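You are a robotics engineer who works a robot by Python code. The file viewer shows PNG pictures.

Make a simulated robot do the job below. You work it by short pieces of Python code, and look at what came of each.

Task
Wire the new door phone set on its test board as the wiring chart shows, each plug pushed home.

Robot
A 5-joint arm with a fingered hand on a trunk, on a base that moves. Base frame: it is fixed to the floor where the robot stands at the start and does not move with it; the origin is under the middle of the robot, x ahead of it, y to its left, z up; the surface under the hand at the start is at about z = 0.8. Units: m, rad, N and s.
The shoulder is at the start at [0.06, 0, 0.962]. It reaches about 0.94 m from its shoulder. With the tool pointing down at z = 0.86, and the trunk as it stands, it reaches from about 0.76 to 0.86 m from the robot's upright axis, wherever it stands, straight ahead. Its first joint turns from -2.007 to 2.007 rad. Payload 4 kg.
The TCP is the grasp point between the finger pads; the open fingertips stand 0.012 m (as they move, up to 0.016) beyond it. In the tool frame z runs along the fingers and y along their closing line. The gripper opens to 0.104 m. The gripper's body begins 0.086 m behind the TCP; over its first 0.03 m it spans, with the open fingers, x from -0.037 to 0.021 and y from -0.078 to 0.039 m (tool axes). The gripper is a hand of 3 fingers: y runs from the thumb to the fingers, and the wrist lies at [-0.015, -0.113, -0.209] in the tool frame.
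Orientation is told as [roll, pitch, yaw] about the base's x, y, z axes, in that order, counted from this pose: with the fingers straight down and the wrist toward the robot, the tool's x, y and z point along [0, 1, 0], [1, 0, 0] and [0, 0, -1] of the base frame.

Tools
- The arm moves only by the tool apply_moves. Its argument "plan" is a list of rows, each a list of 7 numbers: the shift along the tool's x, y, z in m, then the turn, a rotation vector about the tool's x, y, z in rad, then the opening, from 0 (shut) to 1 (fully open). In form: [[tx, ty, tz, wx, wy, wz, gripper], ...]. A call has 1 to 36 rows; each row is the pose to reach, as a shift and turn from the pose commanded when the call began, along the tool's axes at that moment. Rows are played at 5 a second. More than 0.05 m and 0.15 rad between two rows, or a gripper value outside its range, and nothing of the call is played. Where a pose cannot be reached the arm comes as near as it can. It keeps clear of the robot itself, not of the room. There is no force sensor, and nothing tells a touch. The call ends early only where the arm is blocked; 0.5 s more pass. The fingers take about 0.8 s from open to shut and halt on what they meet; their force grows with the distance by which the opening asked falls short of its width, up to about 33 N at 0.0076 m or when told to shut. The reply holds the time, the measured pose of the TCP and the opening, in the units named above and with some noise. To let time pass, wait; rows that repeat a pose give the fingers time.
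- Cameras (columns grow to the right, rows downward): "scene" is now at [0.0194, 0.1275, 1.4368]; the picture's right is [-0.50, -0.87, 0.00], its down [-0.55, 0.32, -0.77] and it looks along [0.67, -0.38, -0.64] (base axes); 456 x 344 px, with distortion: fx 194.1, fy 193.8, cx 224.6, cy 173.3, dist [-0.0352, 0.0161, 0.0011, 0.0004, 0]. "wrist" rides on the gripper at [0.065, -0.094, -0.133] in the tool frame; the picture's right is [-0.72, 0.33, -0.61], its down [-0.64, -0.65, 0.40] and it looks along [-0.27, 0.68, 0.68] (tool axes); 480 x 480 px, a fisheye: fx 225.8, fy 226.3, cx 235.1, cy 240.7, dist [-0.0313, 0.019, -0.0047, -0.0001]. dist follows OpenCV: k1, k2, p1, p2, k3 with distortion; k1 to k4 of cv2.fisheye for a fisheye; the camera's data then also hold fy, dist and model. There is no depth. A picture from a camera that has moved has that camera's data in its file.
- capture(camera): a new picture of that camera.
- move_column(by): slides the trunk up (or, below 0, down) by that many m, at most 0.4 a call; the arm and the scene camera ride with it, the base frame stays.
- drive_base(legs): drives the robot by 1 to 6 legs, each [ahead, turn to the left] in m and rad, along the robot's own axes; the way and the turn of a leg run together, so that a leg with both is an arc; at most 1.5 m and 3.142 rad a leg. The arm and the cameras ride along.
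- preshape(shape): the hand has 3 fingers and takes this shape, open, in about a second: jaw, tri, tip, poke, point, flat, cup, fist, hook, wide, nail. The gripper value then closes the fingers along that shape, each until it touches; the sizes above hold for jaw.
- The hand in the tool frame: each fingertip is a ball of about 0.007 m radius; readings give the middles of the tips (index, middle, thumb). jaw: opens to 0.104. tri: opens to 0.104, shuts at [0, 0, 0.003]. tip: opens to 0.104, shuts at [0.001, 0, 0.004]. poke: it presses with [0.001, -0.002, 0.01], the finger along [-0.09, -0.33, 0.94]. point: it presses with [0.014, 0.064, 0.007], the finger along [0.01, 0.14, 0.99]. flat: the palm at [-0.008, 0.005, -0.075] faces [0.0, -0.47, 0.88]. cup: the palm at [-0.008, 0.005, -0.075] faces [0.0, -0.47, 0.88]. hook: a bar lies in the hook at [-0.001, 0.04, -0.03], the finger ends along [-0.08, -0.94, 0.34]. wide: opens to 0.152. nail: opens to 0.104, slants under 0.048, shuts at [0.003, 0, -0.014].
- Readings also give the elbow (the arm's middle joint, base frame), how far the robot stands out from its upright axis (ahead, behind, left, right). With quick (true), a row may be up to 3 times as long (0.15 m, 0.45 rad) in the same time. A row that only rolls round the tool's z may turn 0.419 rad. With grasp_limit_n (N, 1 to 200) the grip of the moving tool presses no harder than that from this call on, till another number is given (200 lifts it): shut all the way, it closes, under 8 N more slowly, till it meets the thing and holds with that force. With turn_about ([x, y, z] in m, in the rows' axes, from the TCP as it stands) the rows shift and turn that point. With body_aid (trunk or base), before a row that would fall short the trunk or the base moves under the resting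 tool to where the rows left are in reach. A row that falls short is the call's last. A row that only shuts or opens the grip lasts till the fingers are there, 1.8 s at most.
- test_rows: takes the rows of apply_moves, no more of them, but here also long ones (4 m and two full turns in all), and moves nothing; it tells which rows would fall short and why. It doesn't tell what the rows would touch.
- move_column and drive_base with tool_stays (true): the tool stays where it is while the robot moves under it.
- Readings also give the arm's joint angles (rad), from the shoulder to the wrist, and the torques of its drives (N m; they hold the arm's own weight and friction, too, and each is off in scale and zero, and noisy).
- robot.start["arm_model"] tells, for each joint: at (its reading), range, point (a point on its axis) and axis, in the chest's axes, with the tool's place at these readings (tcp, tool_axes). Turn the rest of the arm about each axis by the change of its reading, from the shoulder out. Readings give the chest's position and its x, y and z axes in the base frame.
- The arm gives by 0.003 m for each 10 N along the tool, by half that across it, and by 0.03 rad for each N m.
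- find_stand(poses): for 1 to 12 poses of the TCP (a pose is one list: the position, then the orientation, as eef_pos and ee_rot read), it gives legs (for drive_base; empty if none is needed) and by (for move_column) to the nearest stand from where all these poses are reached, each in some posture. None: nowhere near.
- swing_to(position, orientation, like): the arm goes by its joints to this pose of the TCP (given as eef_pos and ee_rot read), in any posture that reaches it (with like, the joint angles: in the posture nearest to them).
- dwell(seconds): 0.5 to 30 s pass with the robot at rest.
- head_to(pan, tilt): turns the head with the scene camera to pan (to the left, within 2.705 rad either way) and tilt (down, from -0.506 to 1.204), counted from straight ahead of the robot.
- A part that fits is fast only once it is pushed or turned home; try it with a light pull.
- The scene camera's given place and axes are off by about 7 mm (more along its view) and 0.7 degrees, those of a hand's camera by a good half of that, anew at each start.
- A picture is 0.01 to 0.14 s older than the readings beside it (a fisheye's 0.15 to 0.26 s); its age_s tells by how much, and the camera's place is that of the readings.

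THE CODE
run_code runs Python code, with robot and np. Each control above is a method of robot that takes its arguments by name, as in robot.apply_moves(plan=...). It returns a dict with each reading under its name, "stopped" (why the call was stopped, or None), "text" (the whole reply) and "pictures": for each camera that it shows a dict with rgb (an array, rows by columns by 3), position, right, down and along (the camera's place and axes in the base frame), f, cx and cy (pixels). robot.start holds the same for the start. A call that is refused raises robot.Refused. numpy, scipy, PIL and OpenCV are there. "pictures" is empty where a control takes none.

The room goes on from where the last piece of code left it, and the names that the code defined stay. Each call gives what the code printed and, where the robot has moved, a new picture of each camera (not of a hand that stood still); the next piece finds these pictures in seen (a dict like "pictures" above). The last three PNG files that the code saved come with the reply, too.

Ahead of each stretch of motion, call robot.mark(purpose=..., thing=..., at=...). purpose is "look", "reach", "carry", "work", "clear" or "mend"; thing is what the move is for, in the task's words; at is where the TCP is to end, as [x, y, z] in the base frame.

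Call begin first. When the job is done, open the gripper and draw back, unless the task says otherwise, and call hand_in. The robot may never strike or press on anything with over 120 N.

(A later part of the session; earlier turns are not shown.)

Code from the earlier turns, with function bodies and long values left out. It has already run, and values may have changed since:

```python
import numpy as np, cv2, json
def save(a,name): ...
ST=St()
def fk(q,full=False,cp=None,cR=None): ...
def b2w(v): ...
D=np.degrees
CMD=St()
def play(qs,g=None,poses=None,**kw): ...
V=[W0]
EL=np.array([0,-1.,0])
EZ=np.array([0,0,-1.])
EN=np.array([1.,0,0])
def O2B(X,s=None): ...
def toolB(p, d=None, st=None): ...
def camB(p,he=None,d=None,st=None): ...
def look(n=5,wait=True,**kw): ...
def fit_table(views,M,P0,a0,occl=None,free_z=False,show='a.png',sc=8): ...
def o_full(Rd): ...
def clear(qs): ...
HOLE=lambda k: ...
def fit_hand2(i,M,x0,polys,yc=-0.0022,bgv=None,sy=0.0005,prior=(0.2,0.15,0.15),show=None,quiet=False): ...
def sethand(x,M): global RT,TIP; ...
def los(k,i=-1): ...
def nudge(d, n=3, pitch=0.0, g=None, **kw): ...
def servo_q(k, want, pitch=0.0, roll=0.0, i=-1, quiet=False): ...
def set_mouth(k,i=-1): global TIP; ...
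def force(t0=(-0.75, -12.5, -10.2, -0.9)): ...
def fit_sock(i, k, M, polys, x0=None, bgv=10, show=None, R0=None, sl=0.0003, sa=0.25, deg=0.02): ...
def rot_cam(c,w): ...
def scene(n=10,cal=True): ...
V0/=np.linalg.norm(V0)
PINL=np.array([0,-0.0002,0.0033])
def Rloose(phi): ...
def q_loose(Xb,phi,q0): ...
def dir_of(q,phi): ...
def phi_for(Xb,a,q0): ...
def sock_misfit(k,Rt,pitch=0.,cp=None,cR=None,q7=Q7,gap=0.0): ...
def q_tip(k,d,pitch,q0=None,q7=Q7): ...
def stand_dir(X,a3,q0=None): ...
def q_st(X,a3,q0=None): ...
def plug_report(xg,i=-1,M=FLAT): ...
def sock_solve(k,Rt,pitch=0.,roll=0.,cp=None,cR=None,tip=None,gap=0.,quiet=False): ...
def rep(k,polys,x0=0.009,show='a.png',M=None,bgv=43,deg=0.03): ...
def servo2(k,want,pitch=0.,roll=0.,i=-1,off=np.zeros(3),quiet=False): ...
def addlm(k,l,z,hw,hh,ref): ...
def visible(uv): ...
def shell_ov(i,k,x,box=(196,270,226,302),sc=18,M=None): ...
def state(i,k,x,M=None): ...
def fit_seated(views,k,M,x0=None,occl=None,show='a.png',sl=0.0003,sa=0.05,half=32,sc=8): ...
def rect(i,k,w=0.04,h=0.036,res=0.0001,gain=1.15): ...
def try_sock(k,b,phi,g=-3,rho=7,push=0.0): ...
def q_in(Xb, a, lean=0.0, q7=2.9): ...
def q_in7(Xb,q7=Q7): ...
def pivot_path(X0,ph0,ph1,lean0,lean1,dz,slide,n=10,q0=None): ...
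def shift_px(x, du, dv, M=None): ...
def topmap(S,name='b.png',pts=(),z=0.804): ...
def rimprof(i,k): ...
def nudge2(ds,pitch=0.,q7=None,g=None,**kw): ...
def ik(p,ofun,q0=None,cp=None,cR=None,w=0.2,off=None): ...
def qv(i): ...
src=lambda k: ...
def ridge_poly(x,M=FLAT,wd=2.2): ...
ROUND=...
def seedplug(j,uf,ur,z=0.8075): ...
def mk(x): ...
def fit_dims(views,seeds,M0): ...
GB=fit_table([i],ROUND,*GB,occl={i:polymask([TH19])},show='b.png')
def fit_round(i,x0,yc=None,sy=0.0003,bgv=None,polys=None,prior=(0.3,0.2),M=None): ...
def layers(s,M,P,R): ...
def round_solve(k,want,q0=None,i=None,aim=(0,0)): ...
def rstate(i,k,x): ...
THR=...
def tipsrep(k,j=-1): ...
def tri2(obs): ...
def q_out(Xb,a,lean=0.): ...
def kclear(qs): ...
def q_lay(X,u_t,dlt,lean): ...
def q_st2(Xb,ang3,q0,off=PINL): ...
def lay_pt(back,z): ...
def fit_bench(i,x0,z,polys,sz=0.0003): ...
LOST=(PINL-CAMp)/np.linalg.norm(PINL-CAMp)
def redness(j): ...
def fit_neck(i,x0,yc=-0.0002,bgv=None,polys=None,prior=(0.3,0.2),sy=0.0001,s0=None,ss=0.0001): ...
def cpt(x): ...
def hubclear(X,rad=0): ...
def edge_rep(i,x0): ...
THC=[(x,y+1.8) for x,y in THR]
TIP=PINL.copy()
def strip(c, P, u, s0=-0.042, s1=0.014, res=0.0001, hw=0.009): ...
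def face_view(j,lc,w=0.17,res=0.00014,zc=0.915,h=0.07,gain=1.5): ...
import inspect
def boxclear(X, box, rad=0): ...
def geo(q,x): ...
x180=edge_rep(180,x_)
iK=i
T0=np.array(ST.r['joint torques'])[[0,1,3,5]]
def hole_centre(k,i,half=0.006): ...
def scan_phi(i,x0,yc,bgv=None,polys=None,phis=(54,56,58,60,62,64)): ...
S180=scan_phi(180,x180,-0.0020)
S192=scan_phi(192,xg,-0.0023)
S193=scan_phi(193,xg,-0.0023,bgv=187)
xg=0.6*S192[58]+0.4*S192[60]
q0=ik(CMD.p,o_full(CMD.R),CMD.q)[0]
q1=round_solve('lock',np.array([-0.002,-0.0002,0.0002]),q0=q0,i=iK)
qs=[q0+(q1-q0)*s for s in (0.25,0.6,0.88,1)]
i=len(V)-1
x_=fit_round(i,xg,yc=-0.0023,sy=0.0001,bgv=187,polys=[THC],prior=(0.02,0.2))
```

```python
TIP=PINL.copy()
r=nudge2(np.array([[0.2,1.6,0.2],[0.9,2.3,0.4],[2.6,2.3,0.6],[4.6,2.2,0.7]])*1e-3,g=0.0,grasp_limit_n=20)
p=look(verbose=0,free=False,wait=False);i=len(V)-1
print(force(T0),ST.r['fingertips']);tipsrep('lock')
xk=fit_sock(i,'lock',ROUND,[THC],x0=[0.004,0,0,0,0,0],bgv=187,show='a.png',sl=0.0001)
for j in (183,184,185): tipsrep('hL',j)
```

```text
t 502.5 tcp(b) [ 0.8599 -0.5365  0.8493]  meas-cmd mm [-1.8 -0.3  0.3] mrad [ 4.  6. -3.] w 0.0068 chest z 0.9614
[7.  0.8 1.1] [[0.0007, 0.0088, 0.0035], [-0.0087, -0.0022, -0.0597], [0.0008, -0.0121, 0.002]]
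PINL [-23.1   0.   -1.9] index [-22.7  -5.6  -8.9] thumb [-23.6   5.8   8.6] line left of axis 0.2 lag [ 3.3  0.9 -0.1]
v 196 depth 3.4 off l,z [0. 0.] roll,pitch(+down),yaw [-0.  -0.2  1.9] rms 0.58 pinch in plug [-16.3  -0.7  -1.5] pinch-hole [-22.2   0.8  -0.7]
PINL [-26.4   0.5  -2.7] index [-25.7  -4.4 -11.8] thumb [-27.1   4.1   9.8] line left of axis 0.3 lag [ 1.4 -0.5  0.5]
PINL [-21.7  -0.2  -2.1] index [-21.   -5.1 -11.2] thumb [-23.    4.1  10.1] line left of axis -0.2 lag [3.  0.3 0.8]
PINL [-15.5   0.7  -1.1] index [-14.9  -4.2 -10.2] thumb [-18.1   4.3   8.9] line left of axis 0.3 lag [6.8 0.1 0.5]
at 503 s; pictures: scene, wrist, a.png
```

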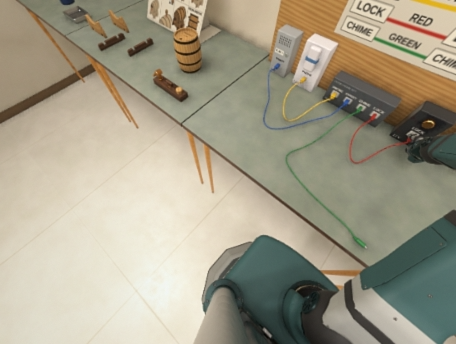

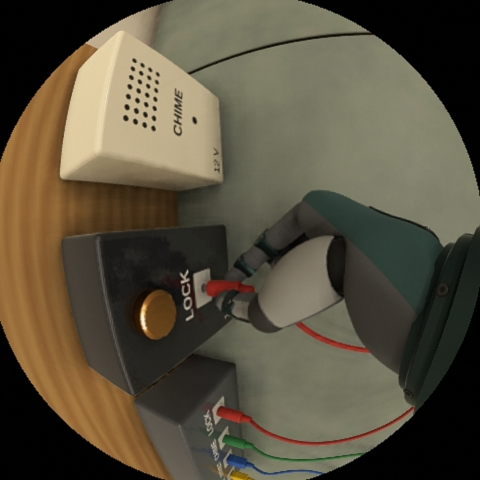

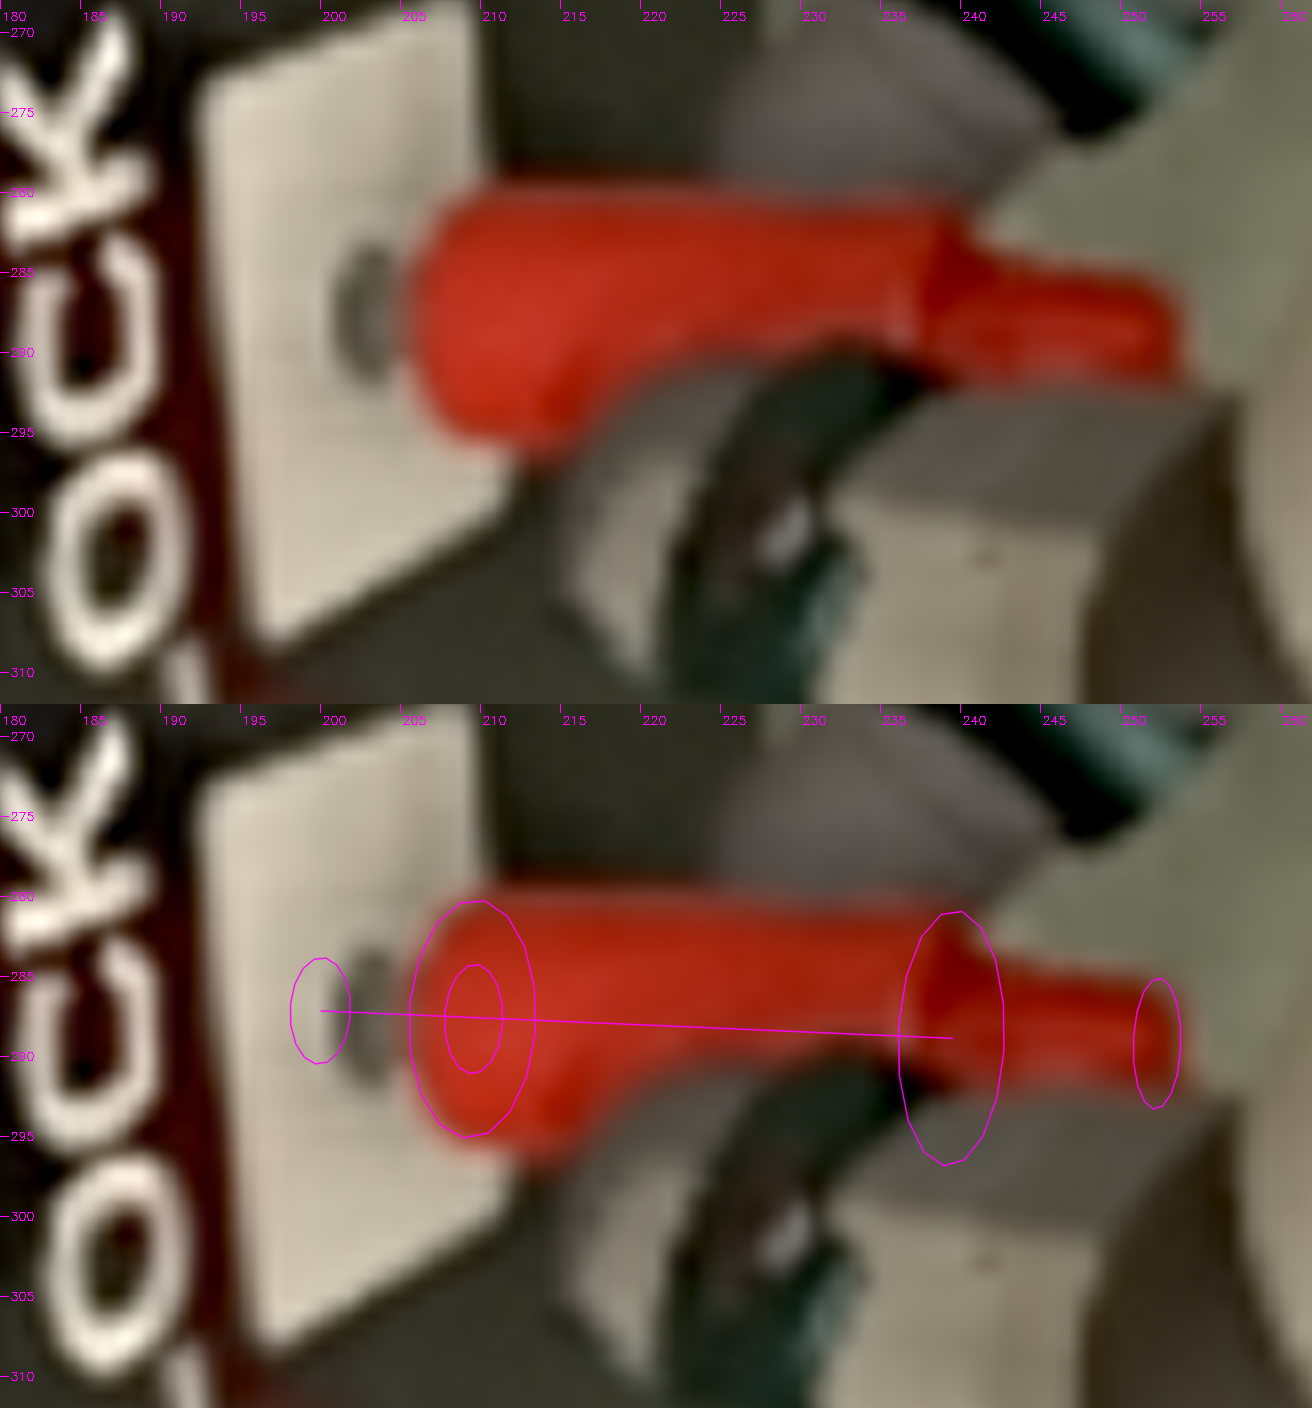

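```python
dl=np.array([8.6,0.3,0.5])*1e-3
r=nudge2([dl*s for s in (0.08,0.35,0.62,0.87,1)],g=0.0,grasp_limit_n=200)
p=look(verbose=0,free=False,wait=True);i=len(V)-1
print(force(T0),ST.r['fingertips']);tipsrep('lock')
xk=fit_sock(i,'lock',ROUND,[THR],x0=[0.008,0,0,0,0,0],bgv=187,show='a.png',sl=0.00005)
```

```text
t 503.8 tcp(b) [ 0.8659 -0.5365  0.8501]  meas-cmd mm [-4.4 -0.5  0.6] mrad [ 1.  4. -3.] w 0.0048 chest z 0.9626
[11.4  0.7  0.4] [[0.001, 0.0103, 0.0039], [-0.0087, -0.0022, -0.0597], [0.0007, -0.0114, 0.002]]
PINL [-16.9   0.7  -1.3] index [-16.1  -5.9  -9.5] thumb [-17.5   6.2   8.6] line left of axis 0.4 lag [ 5.7  0.6 -0.1]
v 197 depth 9.1 off l,z [0. 0.] roll,pitch(+down),yaw [ 0.2 -0.4  1.3] rms 0.86 pinch in plug [-15.8  -0.1  -1.8] pinch-hole [-16.1   1.5  -0.2]
at 504 s; pictures: scene, wrist, a.png
```

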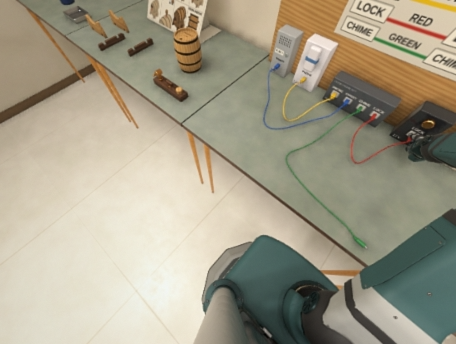

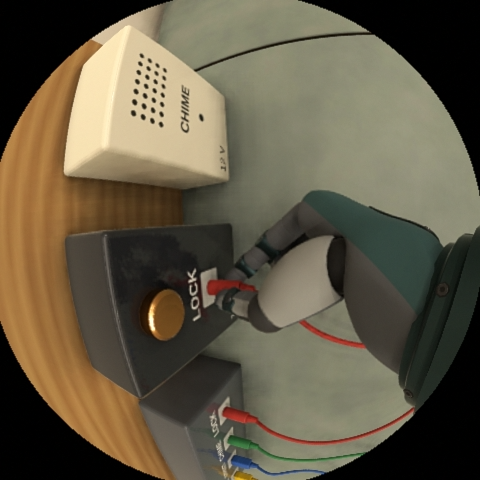

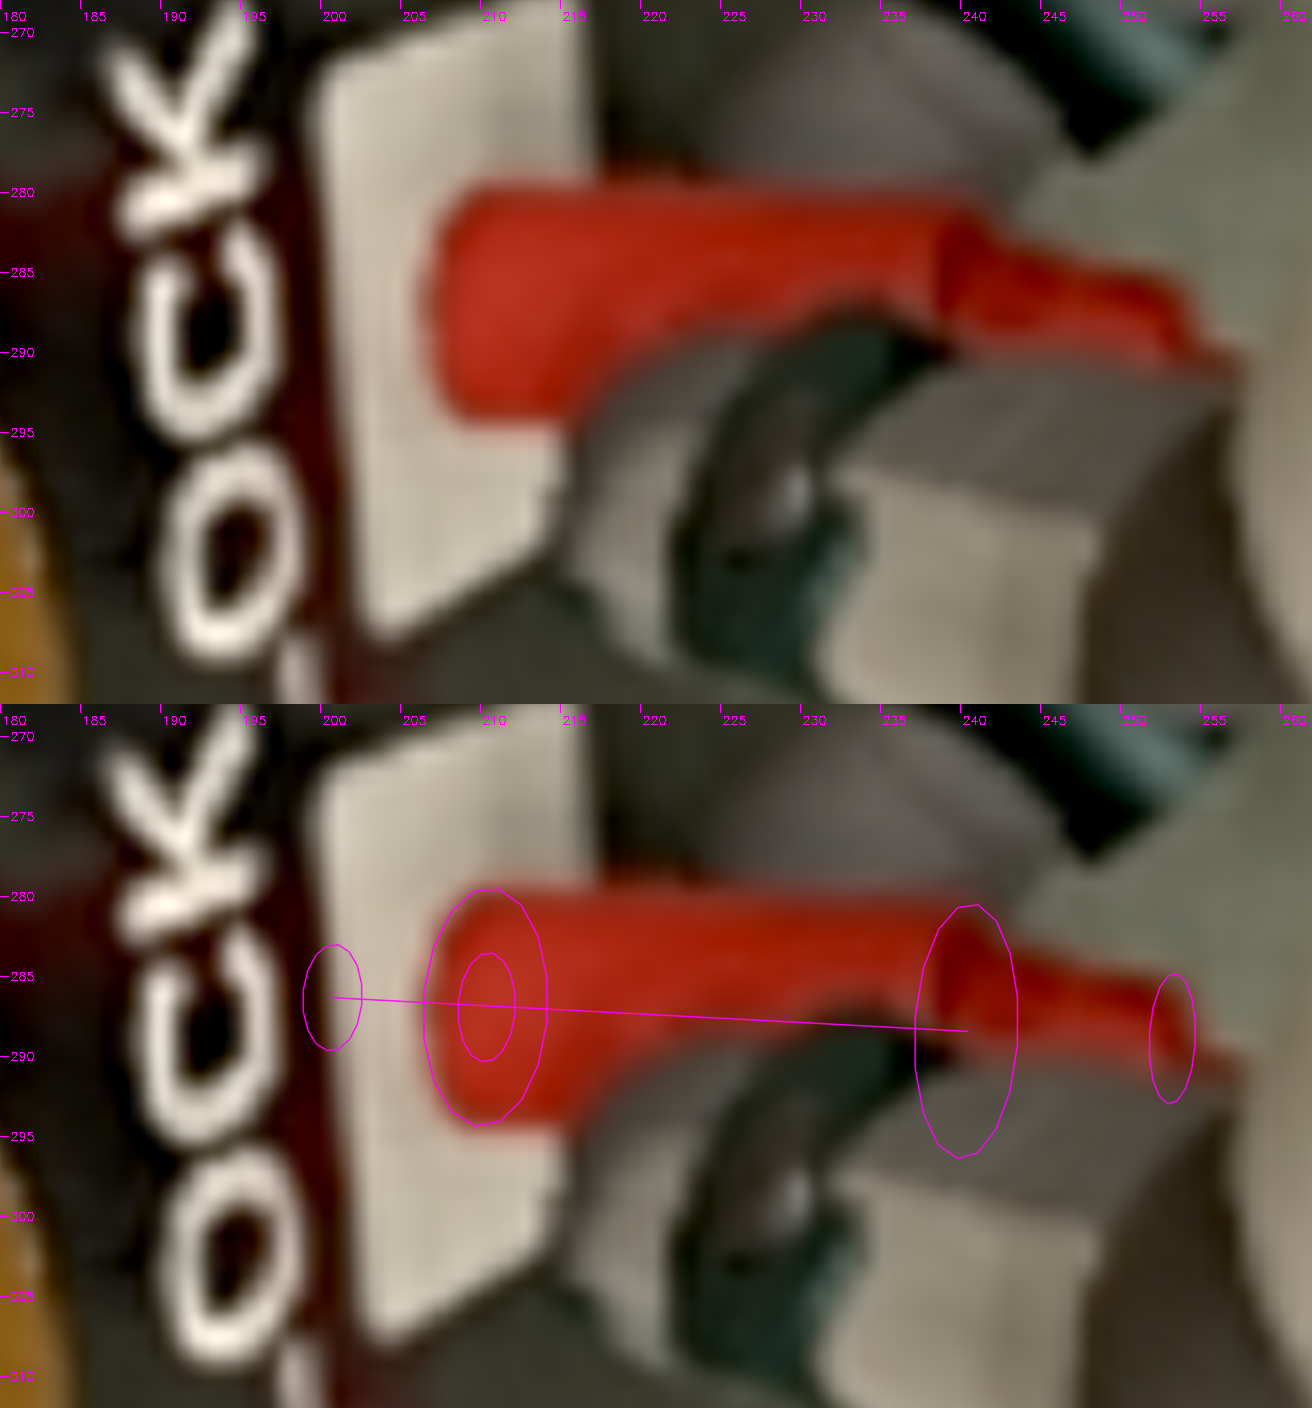

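```python
dl=np.array([4.5,0.0,0.3])*1e-3
r=nudge2([dl*s for s in (0.4,0.8,1)],g=0.0)
p=look(verbose=0,free=False,wait=True);i=len(V)-1
print(force(T0),ST.r['fingertips']);tipsrep('lock')
xk=fit_sock(i,'lock',ROUND,[THR],x0=[0.009,0,0,0,0,0],bgv=187,show=None,sl=0.00005)
rows=[]
for j,k in ((197,'lock'),(198,'lock'),(185,'hL'),(186,'hL')):
    im,a=strip(camB(V[j]),HOLE(k),EN);im=np.ascontiguousarray(np.clip(255*(np.clip(im,0,255)/170)**0.8,0,255).astype(np.uint8))
    for s in (0,-0.0262,-0.0364): x=int((0.014-s)/0.0001);cv2.line(im,(x,0),(x,25),(255,0,255),1);cv2.line(im,(x,155),(x,180),(255,0,255),1)
    cv2.putText(im,'%d %s %.0f'%(j,k,a),(4,16),0,0.5,(0,255,255),1);rows.append(im)
save(cv2.resize(np.vstack(rows),None,fx=1.7,fy=1.7),'a.png')
```

```text
t 505.1 tcp(b) [ 0.8664 -0.5362  0.8499]  meas-cmd mm [-8.4 -0.1  0.1] mrad [ 2.  8. -5.] w 0.0049 chest z 0.9609
[21.6  0.6 -0.5] [[0.0011, 0.0102, 0.0054], [-0.0087, -0.0022, -0.0597], [0.0, -0.0114, 0.001]]
PINL [-15.6   0.3  -1.1] index [-13.5  -5.7  -9.6] thumb [-17.4   5.9   8.8] line left of axis 0.3 lag [ 8.9  1.  -0.1]
v 198 depth 9.1 off l,z [-0. -0.] roll,pitch(+down),yaw [ 0.1 -0.6  1.6] rms 0.82 pinch in plug [-14.6   0.2  -1.5] pinch-hole [-14.8   1.1   0.1]
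at 506 s; pictures: scene, wrist, a.png
```

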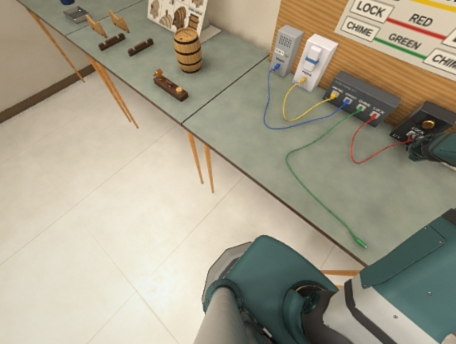

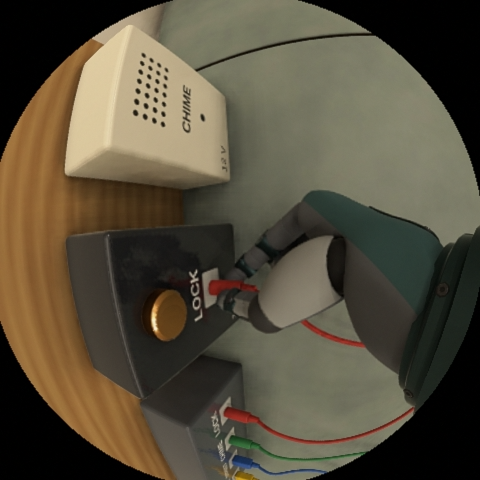

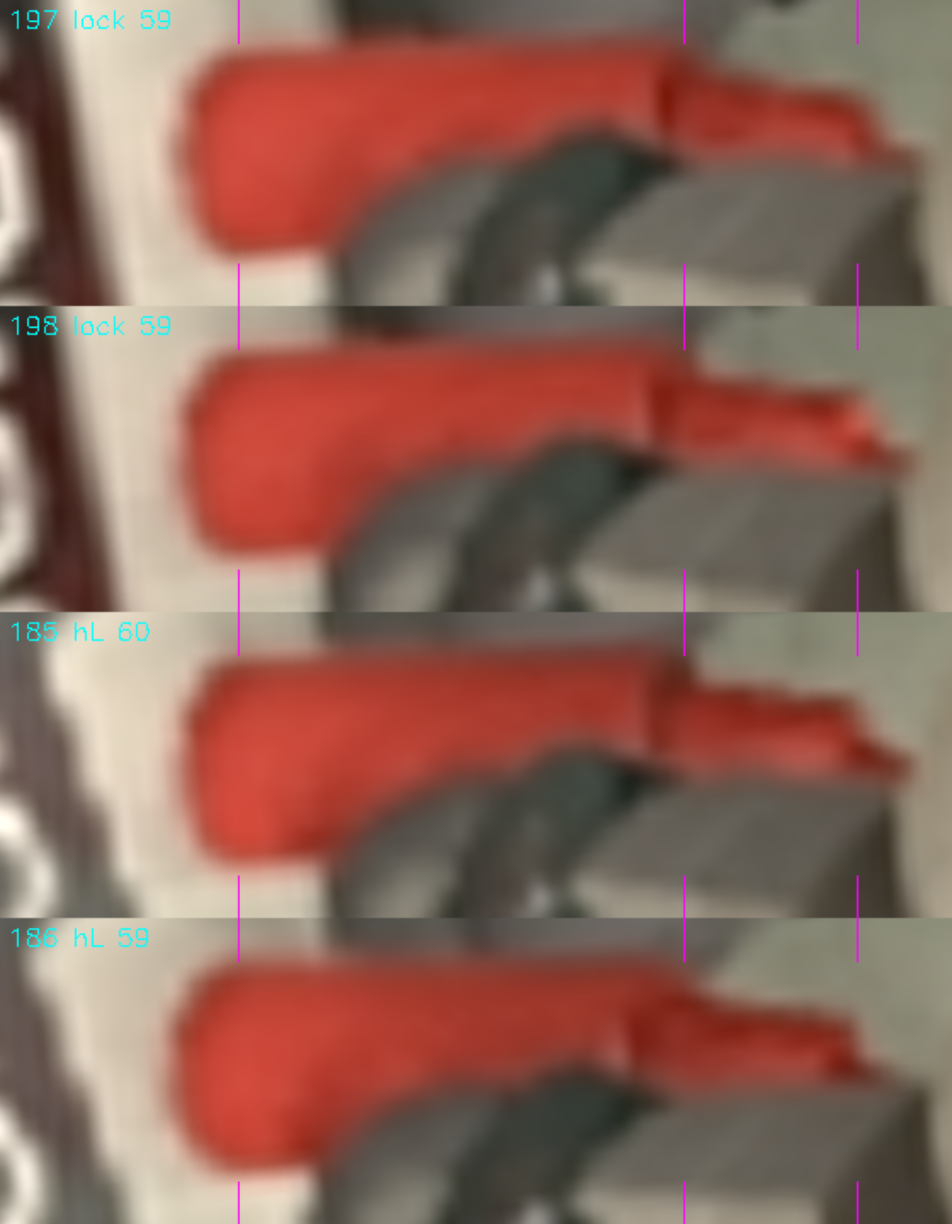

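```python
dl=np.array([-13.0,-0.5,-0.4])*1e-3
r=nudge2([dl*s for s in (0.4,0.75,0.93,1)],g=0.0)
p=look(verbose=0,free=False,wait=True);i=len(V)-1
print(force(T0));tipsrep('lock')
xk=fit_sock(i,'lock',ROUND,[THR],x0=[0.009,0,0,0,0,0],bgv=187,show=None,sl=0.00005)
rows=[]
for j,k in ((198,'lock'),(199,'lock'),(186,'hL'),(199,'hL'),(199,'hC'),(199,'hS'),(199,'hP')):
    im,a=strip(camB(V[j]),HOLE(k),EN);im=np.ascontiguousarray(np.clip(255*(np.clip(im,0,255)/170)**0.8,0,255).astype(np.uint8))
    for s in (0,-0.0262,-0.0364): x=int((0.014-s)/0.0001);cv2.line(im,(x,0),(x,25),(255,0,255),1);cv2.line(im,(x,155),(x,180),(255,0,255),1)
    cv2.putText(im,'%d %s %.0f'%(j,k,a),(4,16),0,0.5,(0,255,255),1);rows.append(im)
save(np.vstack(rows),'a.png')
for j in (193,194,195,196,197,198,199):
    for k in ('hL','hC'): fit_seated([j],k,ROUND,show=None,sa=0.03,sl=0.0003)
```

```text
t 506.7 tcp(b) [ 0.864  -0.536   0.8493]  meas-cmd mm [ 2.2  0.4 -0.1] mrad [ 2. -0. -3.] w 0.0046 chest z 0.9617
[-10.    0.6   2.4]
PINL [-18.4   0.7  -1.1] index [-16.1  -5.3  -9.6] thumb [-18.1   4.4   8.7] line left of axis -0.2 lag [-1.3 -0.  -0.4]
v 199 depth 9.0 off l,z [0. 0.] roll,pitch(+down),yaw [1.4 0.5 2. ] rms 0.95 pinch in plug [-17.2  -0.2  -2.1] pinch-hole [-17.6   1.5   0. ]
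[193] depth 8.60 off l,z [0.14 0.75] angles [-0.4  0.4 -1.5] rms 0.61
[193] depth 7.21 off l,z [0.03 0.08] angles [ 0.   0.1 -0.1] rms 0.56
[194] depth 9.06 off l,z [0.08 0.19] angles [-2.   1.3 -0.2] rms 0.64
[194] depth 7.81 off l,z [-0.02 -0.03] angles [-0.1 -0.1  0.1] rms 0.59
[195] depth 9.69 off l,z [-0.    0.12] angles [-0.   0.8 -0.5] rms 0.64
[195] depth 8.53 off l,z [-0.04 -0.07] angles [-0.1 -0.5  0.2] rms 0.58
[196] depth 8.96 off l,z [0.12 1.49] angles [ 0.   0.8 -1.3] rms 0.79
[196] depth 8.03 off l,z [0.12 0.18] angles [-0.2  0.7 -0.4] rms 0.58
[197] depth 8.71 off l,z [0.14 0.94] angles [ 0.   1.6 -0.6] rms 0.70
[197] depth 7.85 off l,z [0.04 0.1 ] angles [-0.2  0.3 -0.3] rms 0.55
[198] depth 9.14 off l,z [0.23 0.39] angles [-0.   0.2 -2.2] rms 0.64
[198] depth 7.99 off l,z [0.01 0.02] angles [-0.2 -0.1  0. ] rms 0.54
[199] depth 8.55 off l,z [0.14 0.56] angles [ 0.1  0.6 -2.1] rms 0.65
[199] depth 7.47 off l,z [0.04 0.07] angles [-0.2  0.   0. ] rms 0.55
at 507 s; pictures: scene, wrist, a.png
```

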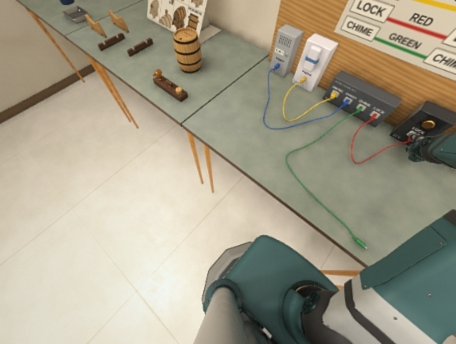

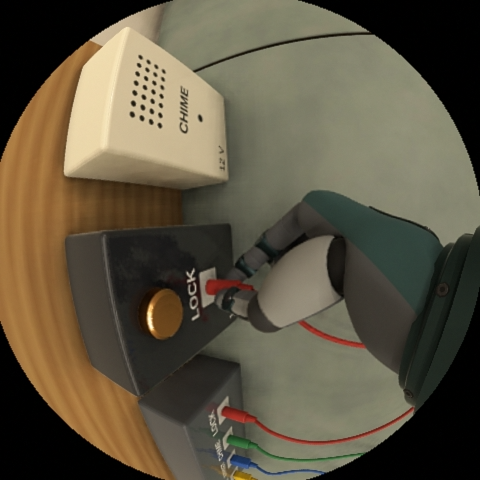

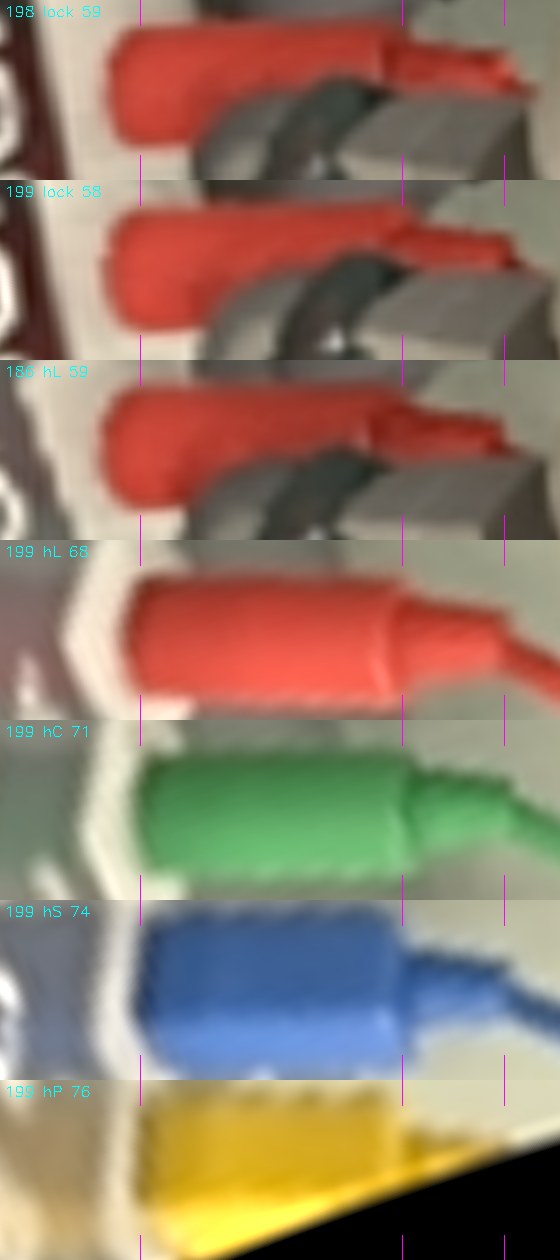

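```python
for j in (190,191,192):
    for k in ('hL','hC'): print(k,los(k,j).round(2),end=' ');fit_seated([j],k,ROUND,show=None,sa=0.03,sl=0.0001)
def avg_strip(js,k):
    ims=[strip(camB(V[j]),HOLE(k),EN,hw=0.016,s1=0.02) for j in js];im=np.mean([a for a,b in ims],0);a=ims[0][1]
    im=np.ascontiguousarray(np.clip(255*(np.clip(im,0,255)/190)**0.8,0,255).astype(np.uint8))
    # model outline: plate and plug
    c=camB(V[js[0]]);P=HOLE(k);L=P-c['position'];v=np.cross(EN,L);v/=np.linalg.norm(v);nrm=np.cross(EN,v)
    def to(X):
        X=np.atleast_2d(X);d=X-c['position'];t=((P-c['position'])@nrm)/(d@nrm);Y=c['position']+d*t[:,None]-P
        return np.c_[(0.02-Y@EN)/0.0001,(Y@v+0.016)/0.0001]
    pl=to([P+EL*a_*0.0145+EZ*b_*0.0127 for a_,b_ in ((1,1),(1,-1),(-1,-1),(-1,1))])
    for q in pl: cv2.circle(im,tuple(np.round(q).astype(int)),2,(255,0,255),-1)
    th=np.linspace(0,2*np.pi,25)
    for s,r_ in ((0,0.006),(-0.0262,0.006),(-0.0364,0.003)):
        for q in to(P+EN*s+r_*(np.outer(np.cos(th),EL)+np.outer(np.sin(th),EZ))): cv2.circle(im,tuple(np.round(q).astype(int)),1,(0,255,255),-1)
    cv2.putText(im,'%s %s %.0f'%(js[0],k,a),(4,16),0,0.5,(0,255,255),1);return im
save(np.vstack([np.hstack([avg_strip(js,k) for k in ('hL','hC')]) for js in ((190,191,192),(193,194,195,196,197,198,199),(187,))]),'a.png')
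```

```text
hL [ 1.   -0.02 -1.27] [190] depth 9.70 off l,z [-0.05  0.01] angles [-2.1 -0.2  0.2] rms 0.57
hC [ 1.    0.39 -1.27] [190] depth 8.47 off l,z [-0. -0.] angles [ 0.4 -0.  -1.3] rms 0.55
hL [ 1.   -0.02 -1.26] [191] depth 9.44 off l,z [-0.07  0.01] angles [-1.9  0.4  0.2] rms 0.54
hC [ 1.    0.39 -1.26] [191] depth 8.41 off l,z [0. 0.] angles [ 0.6  0.  -1.3] rms 0.52
hL [ 1.   -0.03 -1.29] [192] depth 9.57 off l,z [-0.04  0.  ] angles [-0.7 -0.5  0.3] rms 0.54
hC [ 1.    0.38 -1.28] [192] depth 8.35 off l,z [-0.  0.] angles [ 0.2  0.1 -1.4] rms 0.52
at 507 s; pictures: a.png
```

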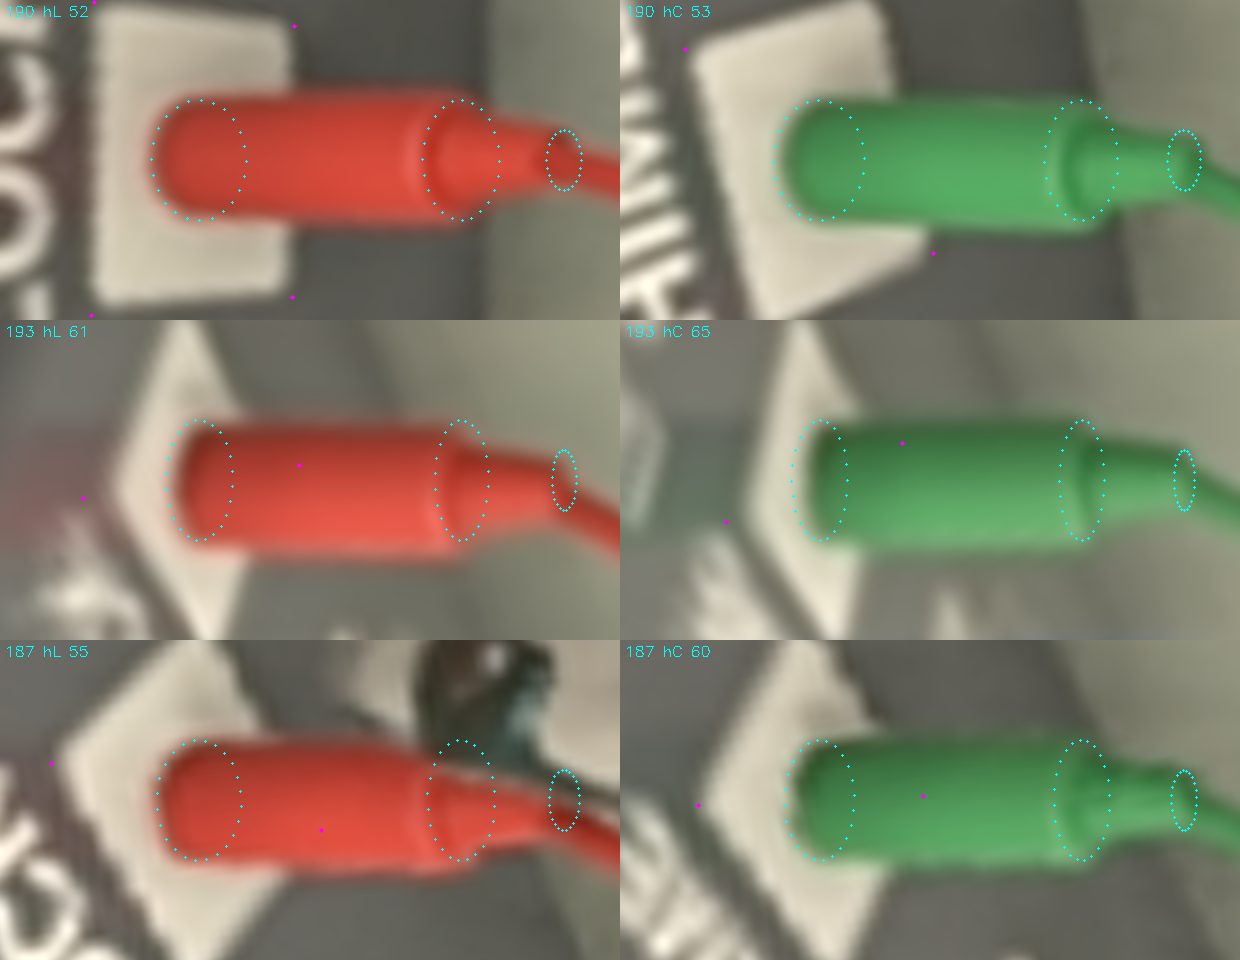

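```python
dl=np.array([-2.6,0.0,-0.1])*1e-3
r=nudge2([dl*s for s in (0.55,1)],g=0.0)
p=look(verbose=0,free=False,wait=True);i=len(V)-1
print(force(T0));tipsrep('lock')
xk=fit_sock(i,'lock',ROUND,[THR],x0=[0.009,0,0,0,0,0],bgv=187,show=None,sl=0.00005)
rows=[]
for j,k in ((197,'lock'),(198,'lock'),(199,'lock'),(i,'lock'),(185,'hL'),(186,'hL')):
    im,a=strip(camB(V[j]),HOLE(k),EN,s1=0.02);im=np.ascontiguousarray(np.clip(255*(np.clip(im,0,255)/170)**0.8,0,255).astype(np.uint8))
    for s in (0.015,0,-0.0262,-0.0364): x=int((0.02-s)/0.0001);cv2.line(im,(x,0),(x,25),(255,0,255),1);cv2.line(im,(x,155),(x,180),(255,0,255),1)
    cv2.putText(im,'%d %s %.0f'%(j,k,a),(4,16),0,0.5,(0,255,255),1);rows.append(im)
save(cv2.resize(np.vstack(rows),None,fx=1.2,fy=1.2),'a.png')
```

```text
t 507.7 tcp(b) [ 0.8636 -0.5361  0.8492]  meas-cmd mm [ 4.4  0.3 -0.1] mrad [ 4. -0. -3.] w 0.0046 chest z 0.9617
[-10.6   0.5   1.6]
PINL [-18.7   0.7  -1.1] index [-16.5  -5.3  -9.7] thumb [-18.5   4.4   8.7] line left of axis -0.2 lag [-3.6  0.  -0.5]
v 200 depth 8.9 off l,z [0. 0.] roll,pitch(+down),yaw [1.5 0.1 1.9] rms 0.97 pinch in plug [-17.5  -0.1  -2.1] pinch-hole [-17.9   1.5   0. ]
at 508 s; pictures: scene, wrist, a.png
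```

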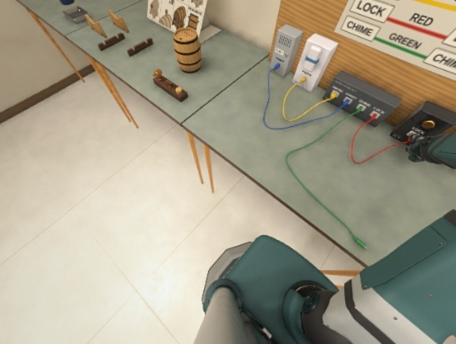

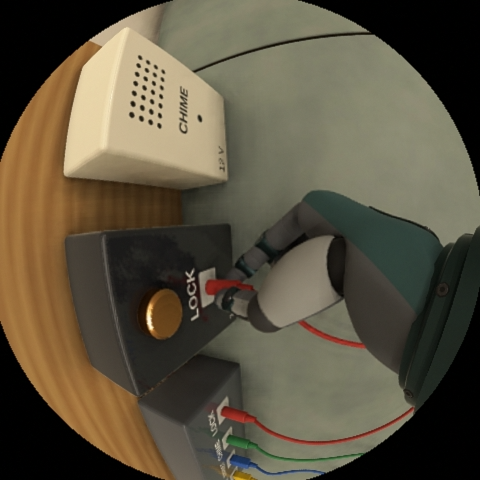

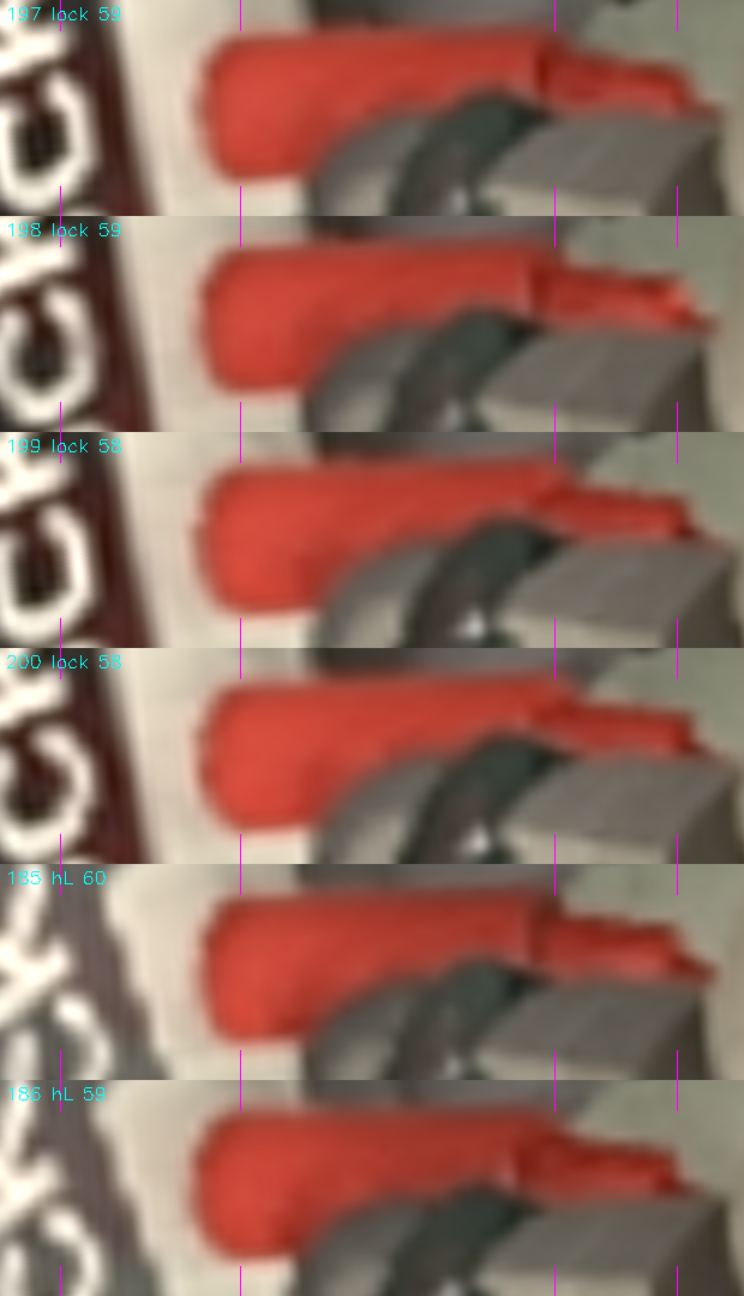

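```python
for j,p_ in enumerate(V):
    try: tp,tR=toolB(p_)
    except Exception as e: continue
    pin=tp+tR@PINL
    for k in ('hP','phone','street','hS','hC','hL','lock'):
        d=pin-HOLE(k)
        if -0.028<d[0]<0 and abs(d[1])<0.008 and abs(d[2])<0.008:
            lag=(O2B(p_['cp'],p_['stand'])-tp)*1e3
            print(j,k,'pinch',(d*1e3).round(1),'lag',lag.round(1),'gap %.1f'%(np.linalg.norm(p_['tips'][0]-p_['tips'][2])*1e3),'tilt %.0f'%D(np.arccos(-tR[2,2])))
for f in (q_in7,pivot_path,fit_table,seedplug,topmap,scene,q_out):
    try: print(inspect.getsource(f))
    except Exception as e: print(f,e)
print(GB,V0,LOST)
```

```text
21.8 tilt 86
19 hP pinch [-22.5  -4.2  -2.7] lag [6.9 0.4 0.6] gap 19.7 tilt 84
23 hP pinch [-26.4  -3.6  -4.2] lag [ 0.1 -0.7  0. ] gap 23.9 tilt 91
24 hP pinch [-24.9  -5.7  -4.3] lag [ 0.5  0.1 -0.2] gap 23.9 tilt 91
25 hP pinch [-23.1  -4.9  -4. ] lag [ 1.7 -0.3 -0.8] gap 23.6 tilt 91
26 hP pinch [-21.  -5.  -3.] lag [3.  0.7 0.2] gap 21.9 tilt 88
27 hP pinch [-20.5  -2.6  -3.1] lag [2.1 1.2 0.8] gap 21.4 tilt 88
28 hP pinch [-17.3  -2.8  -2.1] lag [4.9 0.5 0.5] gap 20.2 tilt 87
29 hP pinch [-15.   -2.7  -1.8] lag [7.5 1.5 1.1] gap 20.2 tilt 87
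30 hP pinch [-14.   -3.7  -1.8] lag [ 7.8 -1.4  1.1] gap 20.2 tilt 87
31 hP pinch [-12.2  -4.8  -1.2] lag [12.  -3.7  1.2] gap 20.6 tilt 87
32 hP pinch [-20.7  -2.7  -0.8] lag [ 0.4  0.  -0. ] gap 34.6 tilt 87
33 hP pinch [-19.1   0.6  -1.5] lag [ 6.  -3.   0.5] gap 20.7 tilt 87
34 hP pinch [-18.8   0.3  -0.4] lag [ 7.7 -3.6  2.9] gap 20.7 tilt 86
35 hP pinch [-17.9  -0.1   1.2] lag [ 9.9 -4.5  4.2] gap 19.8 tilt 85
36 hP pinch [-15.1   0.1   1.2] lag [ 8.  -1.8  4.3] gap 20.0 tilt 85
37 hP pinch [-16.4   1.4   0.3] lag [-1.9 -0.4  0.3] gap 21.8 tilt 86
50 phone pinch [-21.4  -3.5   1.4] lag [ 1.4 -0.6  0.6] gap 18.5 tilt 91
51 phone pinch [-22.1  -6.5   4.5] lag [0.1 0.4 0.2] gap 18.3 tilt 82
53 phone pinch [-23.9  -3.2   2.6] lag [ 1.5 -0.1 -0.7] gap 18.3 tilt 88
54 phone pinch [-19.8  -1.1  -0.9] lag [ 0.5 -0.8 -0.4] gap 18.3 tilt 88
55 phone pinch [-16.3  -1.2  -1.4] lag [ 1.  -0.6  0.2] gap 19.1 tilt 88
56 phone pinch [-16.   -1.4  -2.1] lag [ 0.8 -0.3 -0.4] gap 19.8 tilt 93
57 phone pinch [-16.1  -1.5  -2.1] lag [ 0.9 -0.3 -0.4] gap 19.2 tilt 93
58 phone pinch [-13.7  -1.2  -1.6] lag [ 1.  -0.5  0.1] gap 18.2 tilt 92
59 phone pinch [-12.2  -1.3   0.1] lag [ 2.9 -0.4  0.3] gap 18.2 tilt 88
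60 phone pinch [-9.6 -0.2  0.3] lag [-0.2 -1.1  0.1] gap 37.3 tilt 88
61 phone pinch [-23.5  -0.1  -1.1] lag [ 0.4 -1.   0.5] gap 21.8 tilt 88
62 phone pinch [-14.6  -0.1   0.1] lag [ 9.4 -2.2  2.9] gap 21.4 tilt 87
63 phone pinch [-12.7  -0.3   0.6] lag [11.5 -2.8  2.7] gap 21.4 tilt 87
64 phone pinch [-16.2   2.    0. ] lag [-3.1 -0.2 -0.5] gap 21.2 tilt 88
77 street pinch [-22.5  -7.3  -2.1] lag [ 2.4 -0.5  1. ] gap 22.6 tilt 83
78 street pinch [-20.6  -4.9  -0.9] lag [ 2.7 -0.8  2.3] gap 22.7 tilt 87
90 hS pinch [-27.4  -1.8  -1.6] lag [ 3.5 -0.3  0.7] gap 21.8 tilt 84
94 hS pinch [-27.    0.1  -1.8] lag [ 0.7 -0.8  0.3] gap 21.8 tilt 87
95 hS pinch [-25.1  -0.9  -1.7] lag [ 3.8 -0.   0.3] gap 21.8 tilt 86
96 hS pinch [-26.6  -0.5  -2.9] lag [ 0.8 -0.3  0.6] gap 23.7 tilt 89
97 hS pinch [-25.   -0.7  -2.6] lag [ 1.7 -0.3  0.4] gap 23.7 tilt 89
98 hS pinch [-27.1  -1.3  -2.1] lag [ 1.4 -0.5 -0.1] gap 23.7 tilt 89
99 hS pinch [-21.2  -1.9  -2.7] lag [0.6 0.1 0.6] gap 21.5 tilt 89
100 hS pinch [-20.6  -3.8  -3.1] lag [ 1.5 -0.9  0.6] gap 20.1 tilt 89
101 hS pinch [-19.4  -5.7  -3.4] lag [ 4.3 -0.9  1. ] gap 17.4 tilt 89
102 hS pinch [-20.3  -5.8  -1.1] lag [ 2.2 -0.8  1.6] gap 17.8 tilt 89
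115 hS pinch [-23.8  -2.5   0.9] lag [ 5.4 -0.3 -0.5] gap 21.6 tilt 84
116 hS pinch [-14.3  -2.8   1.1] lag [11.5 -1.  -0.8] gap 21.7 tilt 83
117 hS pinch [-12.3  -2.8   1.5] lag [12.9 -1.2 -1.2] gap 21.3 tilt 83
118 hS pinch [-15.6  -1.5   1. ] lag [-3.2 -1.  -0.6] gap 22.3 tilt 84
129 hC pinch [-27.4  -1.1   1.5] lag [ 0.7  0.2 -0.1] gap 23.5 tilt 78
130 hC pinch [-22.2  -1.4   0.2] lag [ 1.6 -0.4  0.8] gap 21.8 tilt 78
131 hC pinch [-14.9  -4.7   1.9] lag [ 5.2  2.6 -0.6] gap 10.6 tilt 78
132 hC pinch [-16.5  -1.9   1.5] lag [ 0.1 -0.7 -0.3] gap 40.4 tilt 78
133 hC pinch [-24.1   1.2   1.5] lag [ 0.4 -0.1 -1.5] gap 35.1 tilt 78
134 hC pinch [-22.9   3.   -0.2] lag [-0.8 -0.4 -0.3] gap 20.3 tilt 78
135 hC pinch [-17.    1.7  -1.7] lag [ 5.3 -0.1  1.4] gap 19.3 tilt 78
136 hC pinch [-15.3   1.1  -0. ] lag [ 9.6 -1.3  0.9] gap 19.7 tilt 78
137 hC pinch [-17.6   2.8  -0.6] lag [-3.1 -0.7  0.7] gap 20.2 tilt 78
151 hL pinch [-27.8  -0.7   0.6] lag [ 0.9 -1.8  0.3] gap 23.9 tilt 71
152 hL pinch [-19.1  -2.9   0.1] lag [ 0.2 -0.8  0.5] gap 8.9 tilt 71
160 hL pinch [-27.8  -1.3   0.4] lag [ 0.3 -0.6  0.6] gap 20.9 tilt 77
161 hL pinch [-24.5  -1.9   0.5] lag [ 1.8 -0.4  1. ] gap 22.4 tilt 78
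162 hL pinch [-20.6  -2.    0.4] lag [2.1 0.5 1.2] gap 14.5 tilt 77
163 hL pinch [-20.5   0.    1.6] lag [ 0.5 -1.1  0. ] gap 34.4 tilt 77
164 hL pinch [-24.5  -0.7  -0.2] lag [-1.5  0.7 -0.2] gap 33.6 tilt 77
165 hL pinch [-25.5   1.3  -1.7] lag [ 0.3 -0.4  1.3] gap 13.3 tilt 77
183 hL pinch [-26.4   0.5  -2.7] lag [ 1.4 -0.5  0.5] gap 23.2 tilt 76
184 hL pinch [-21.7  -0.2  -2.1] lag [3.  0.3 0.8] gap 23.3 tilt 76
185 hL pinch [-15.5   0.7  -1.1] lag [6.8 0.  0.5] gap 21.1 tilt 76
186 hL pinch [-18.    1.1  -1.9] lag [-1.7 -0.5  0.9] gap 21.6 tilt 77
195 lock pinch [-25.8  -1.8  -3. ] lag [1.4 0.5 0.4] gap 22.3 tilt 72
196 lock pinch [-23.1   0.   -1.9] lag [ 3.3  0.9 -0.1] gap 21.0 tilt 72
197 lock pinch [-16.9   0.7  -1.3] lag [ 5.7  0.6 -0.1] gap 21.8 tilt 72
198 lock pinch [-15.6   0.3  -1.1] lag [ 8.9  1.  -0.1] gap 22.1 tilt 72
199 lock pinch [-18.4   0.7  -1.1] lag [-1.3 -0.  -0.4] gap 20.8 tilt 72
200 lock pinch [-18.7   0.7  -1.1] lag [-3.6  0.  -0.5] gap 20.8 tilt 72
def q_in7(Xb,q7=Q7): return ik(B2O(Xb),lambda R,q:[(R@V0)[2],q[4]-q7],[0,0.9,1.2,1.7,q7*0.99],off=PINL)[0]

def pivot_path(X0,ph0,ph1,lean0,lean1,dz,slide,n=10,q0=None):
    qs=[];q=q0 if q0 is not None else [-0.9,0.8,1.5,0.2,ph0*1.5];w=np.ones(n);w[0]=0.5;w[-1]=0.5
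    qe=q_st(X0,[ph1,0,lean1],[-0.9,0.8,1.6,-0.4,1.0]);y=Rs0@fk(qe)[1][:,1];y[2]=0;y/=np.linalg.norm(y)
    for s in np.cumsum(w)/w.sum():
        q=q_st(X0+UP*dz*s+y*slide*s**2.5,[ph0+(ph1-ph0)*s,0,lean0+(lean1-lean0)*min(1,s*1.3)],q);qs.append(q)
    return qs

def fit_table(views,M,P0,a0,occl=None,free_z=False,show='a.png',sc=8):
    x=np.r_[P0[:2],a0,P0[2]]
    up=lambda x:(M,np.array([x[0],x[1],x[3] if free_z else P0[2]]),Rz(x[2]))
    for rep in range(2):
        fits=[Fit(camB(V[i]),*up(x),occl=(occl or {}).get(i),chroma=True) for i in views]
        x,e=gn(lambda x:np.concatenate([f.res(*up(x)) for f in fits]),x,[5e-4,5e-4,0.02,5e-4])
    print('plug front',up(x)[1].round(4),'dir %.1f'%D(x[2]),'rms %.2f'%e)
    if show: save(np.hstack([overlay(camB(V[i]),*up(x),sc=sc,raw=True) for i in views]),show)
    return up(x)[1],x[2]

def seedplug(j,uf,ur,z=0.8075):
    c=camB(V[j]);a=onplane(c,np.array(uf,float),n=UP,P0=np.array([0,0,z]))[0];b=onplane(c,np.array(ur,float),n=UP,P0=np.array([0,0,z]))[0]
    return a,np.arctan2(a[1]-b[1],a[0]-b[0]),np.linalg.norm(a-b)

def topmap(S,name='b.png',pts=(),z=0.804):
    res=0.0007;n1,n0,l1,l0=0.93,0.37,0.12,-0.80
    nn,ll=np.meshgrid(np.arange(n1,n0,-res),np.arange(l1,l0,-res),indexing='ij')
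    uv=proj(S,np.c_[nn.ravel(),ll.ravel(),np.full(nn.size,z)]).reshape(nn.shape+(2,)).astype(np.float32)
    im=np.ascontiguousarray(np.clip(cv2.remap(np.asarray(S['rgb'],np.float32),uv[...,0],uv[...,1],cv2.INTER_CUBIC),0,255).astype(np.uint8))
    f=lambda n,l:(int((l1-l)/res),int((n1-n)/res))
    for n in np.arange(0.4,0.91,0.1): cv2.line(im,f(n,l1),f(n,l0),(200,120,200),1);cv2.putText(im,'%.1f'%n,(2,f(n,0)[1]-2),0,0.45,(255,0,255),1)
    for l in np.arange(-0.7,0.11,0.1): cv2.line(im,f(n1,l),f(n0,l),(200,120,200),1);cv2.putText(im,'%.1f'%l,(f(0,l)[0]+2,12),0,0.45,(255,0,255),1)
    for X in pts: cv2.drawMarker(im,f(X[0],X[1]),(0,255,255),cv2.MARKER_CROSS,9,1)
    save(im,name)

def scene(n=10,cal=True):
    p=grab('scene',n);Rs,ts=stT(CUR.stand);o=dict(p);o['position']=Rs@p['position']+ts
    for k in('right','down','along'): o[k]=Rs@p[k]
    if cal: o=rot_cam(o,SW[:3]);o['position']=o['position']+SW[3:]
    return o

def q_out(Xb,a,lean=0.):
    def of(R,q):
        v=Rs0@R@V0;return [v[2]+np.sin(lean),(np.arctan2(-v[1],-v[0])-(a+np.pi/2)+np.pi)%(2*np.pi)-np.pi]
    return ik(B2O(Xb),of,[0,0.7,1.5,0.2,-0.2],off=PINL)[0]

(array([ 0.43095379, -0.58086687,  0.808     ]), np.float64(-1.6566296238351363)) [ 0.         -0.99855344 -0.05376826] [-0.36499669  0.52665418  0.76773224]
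at 508 s; pictures: none, as the robot has not moved
```

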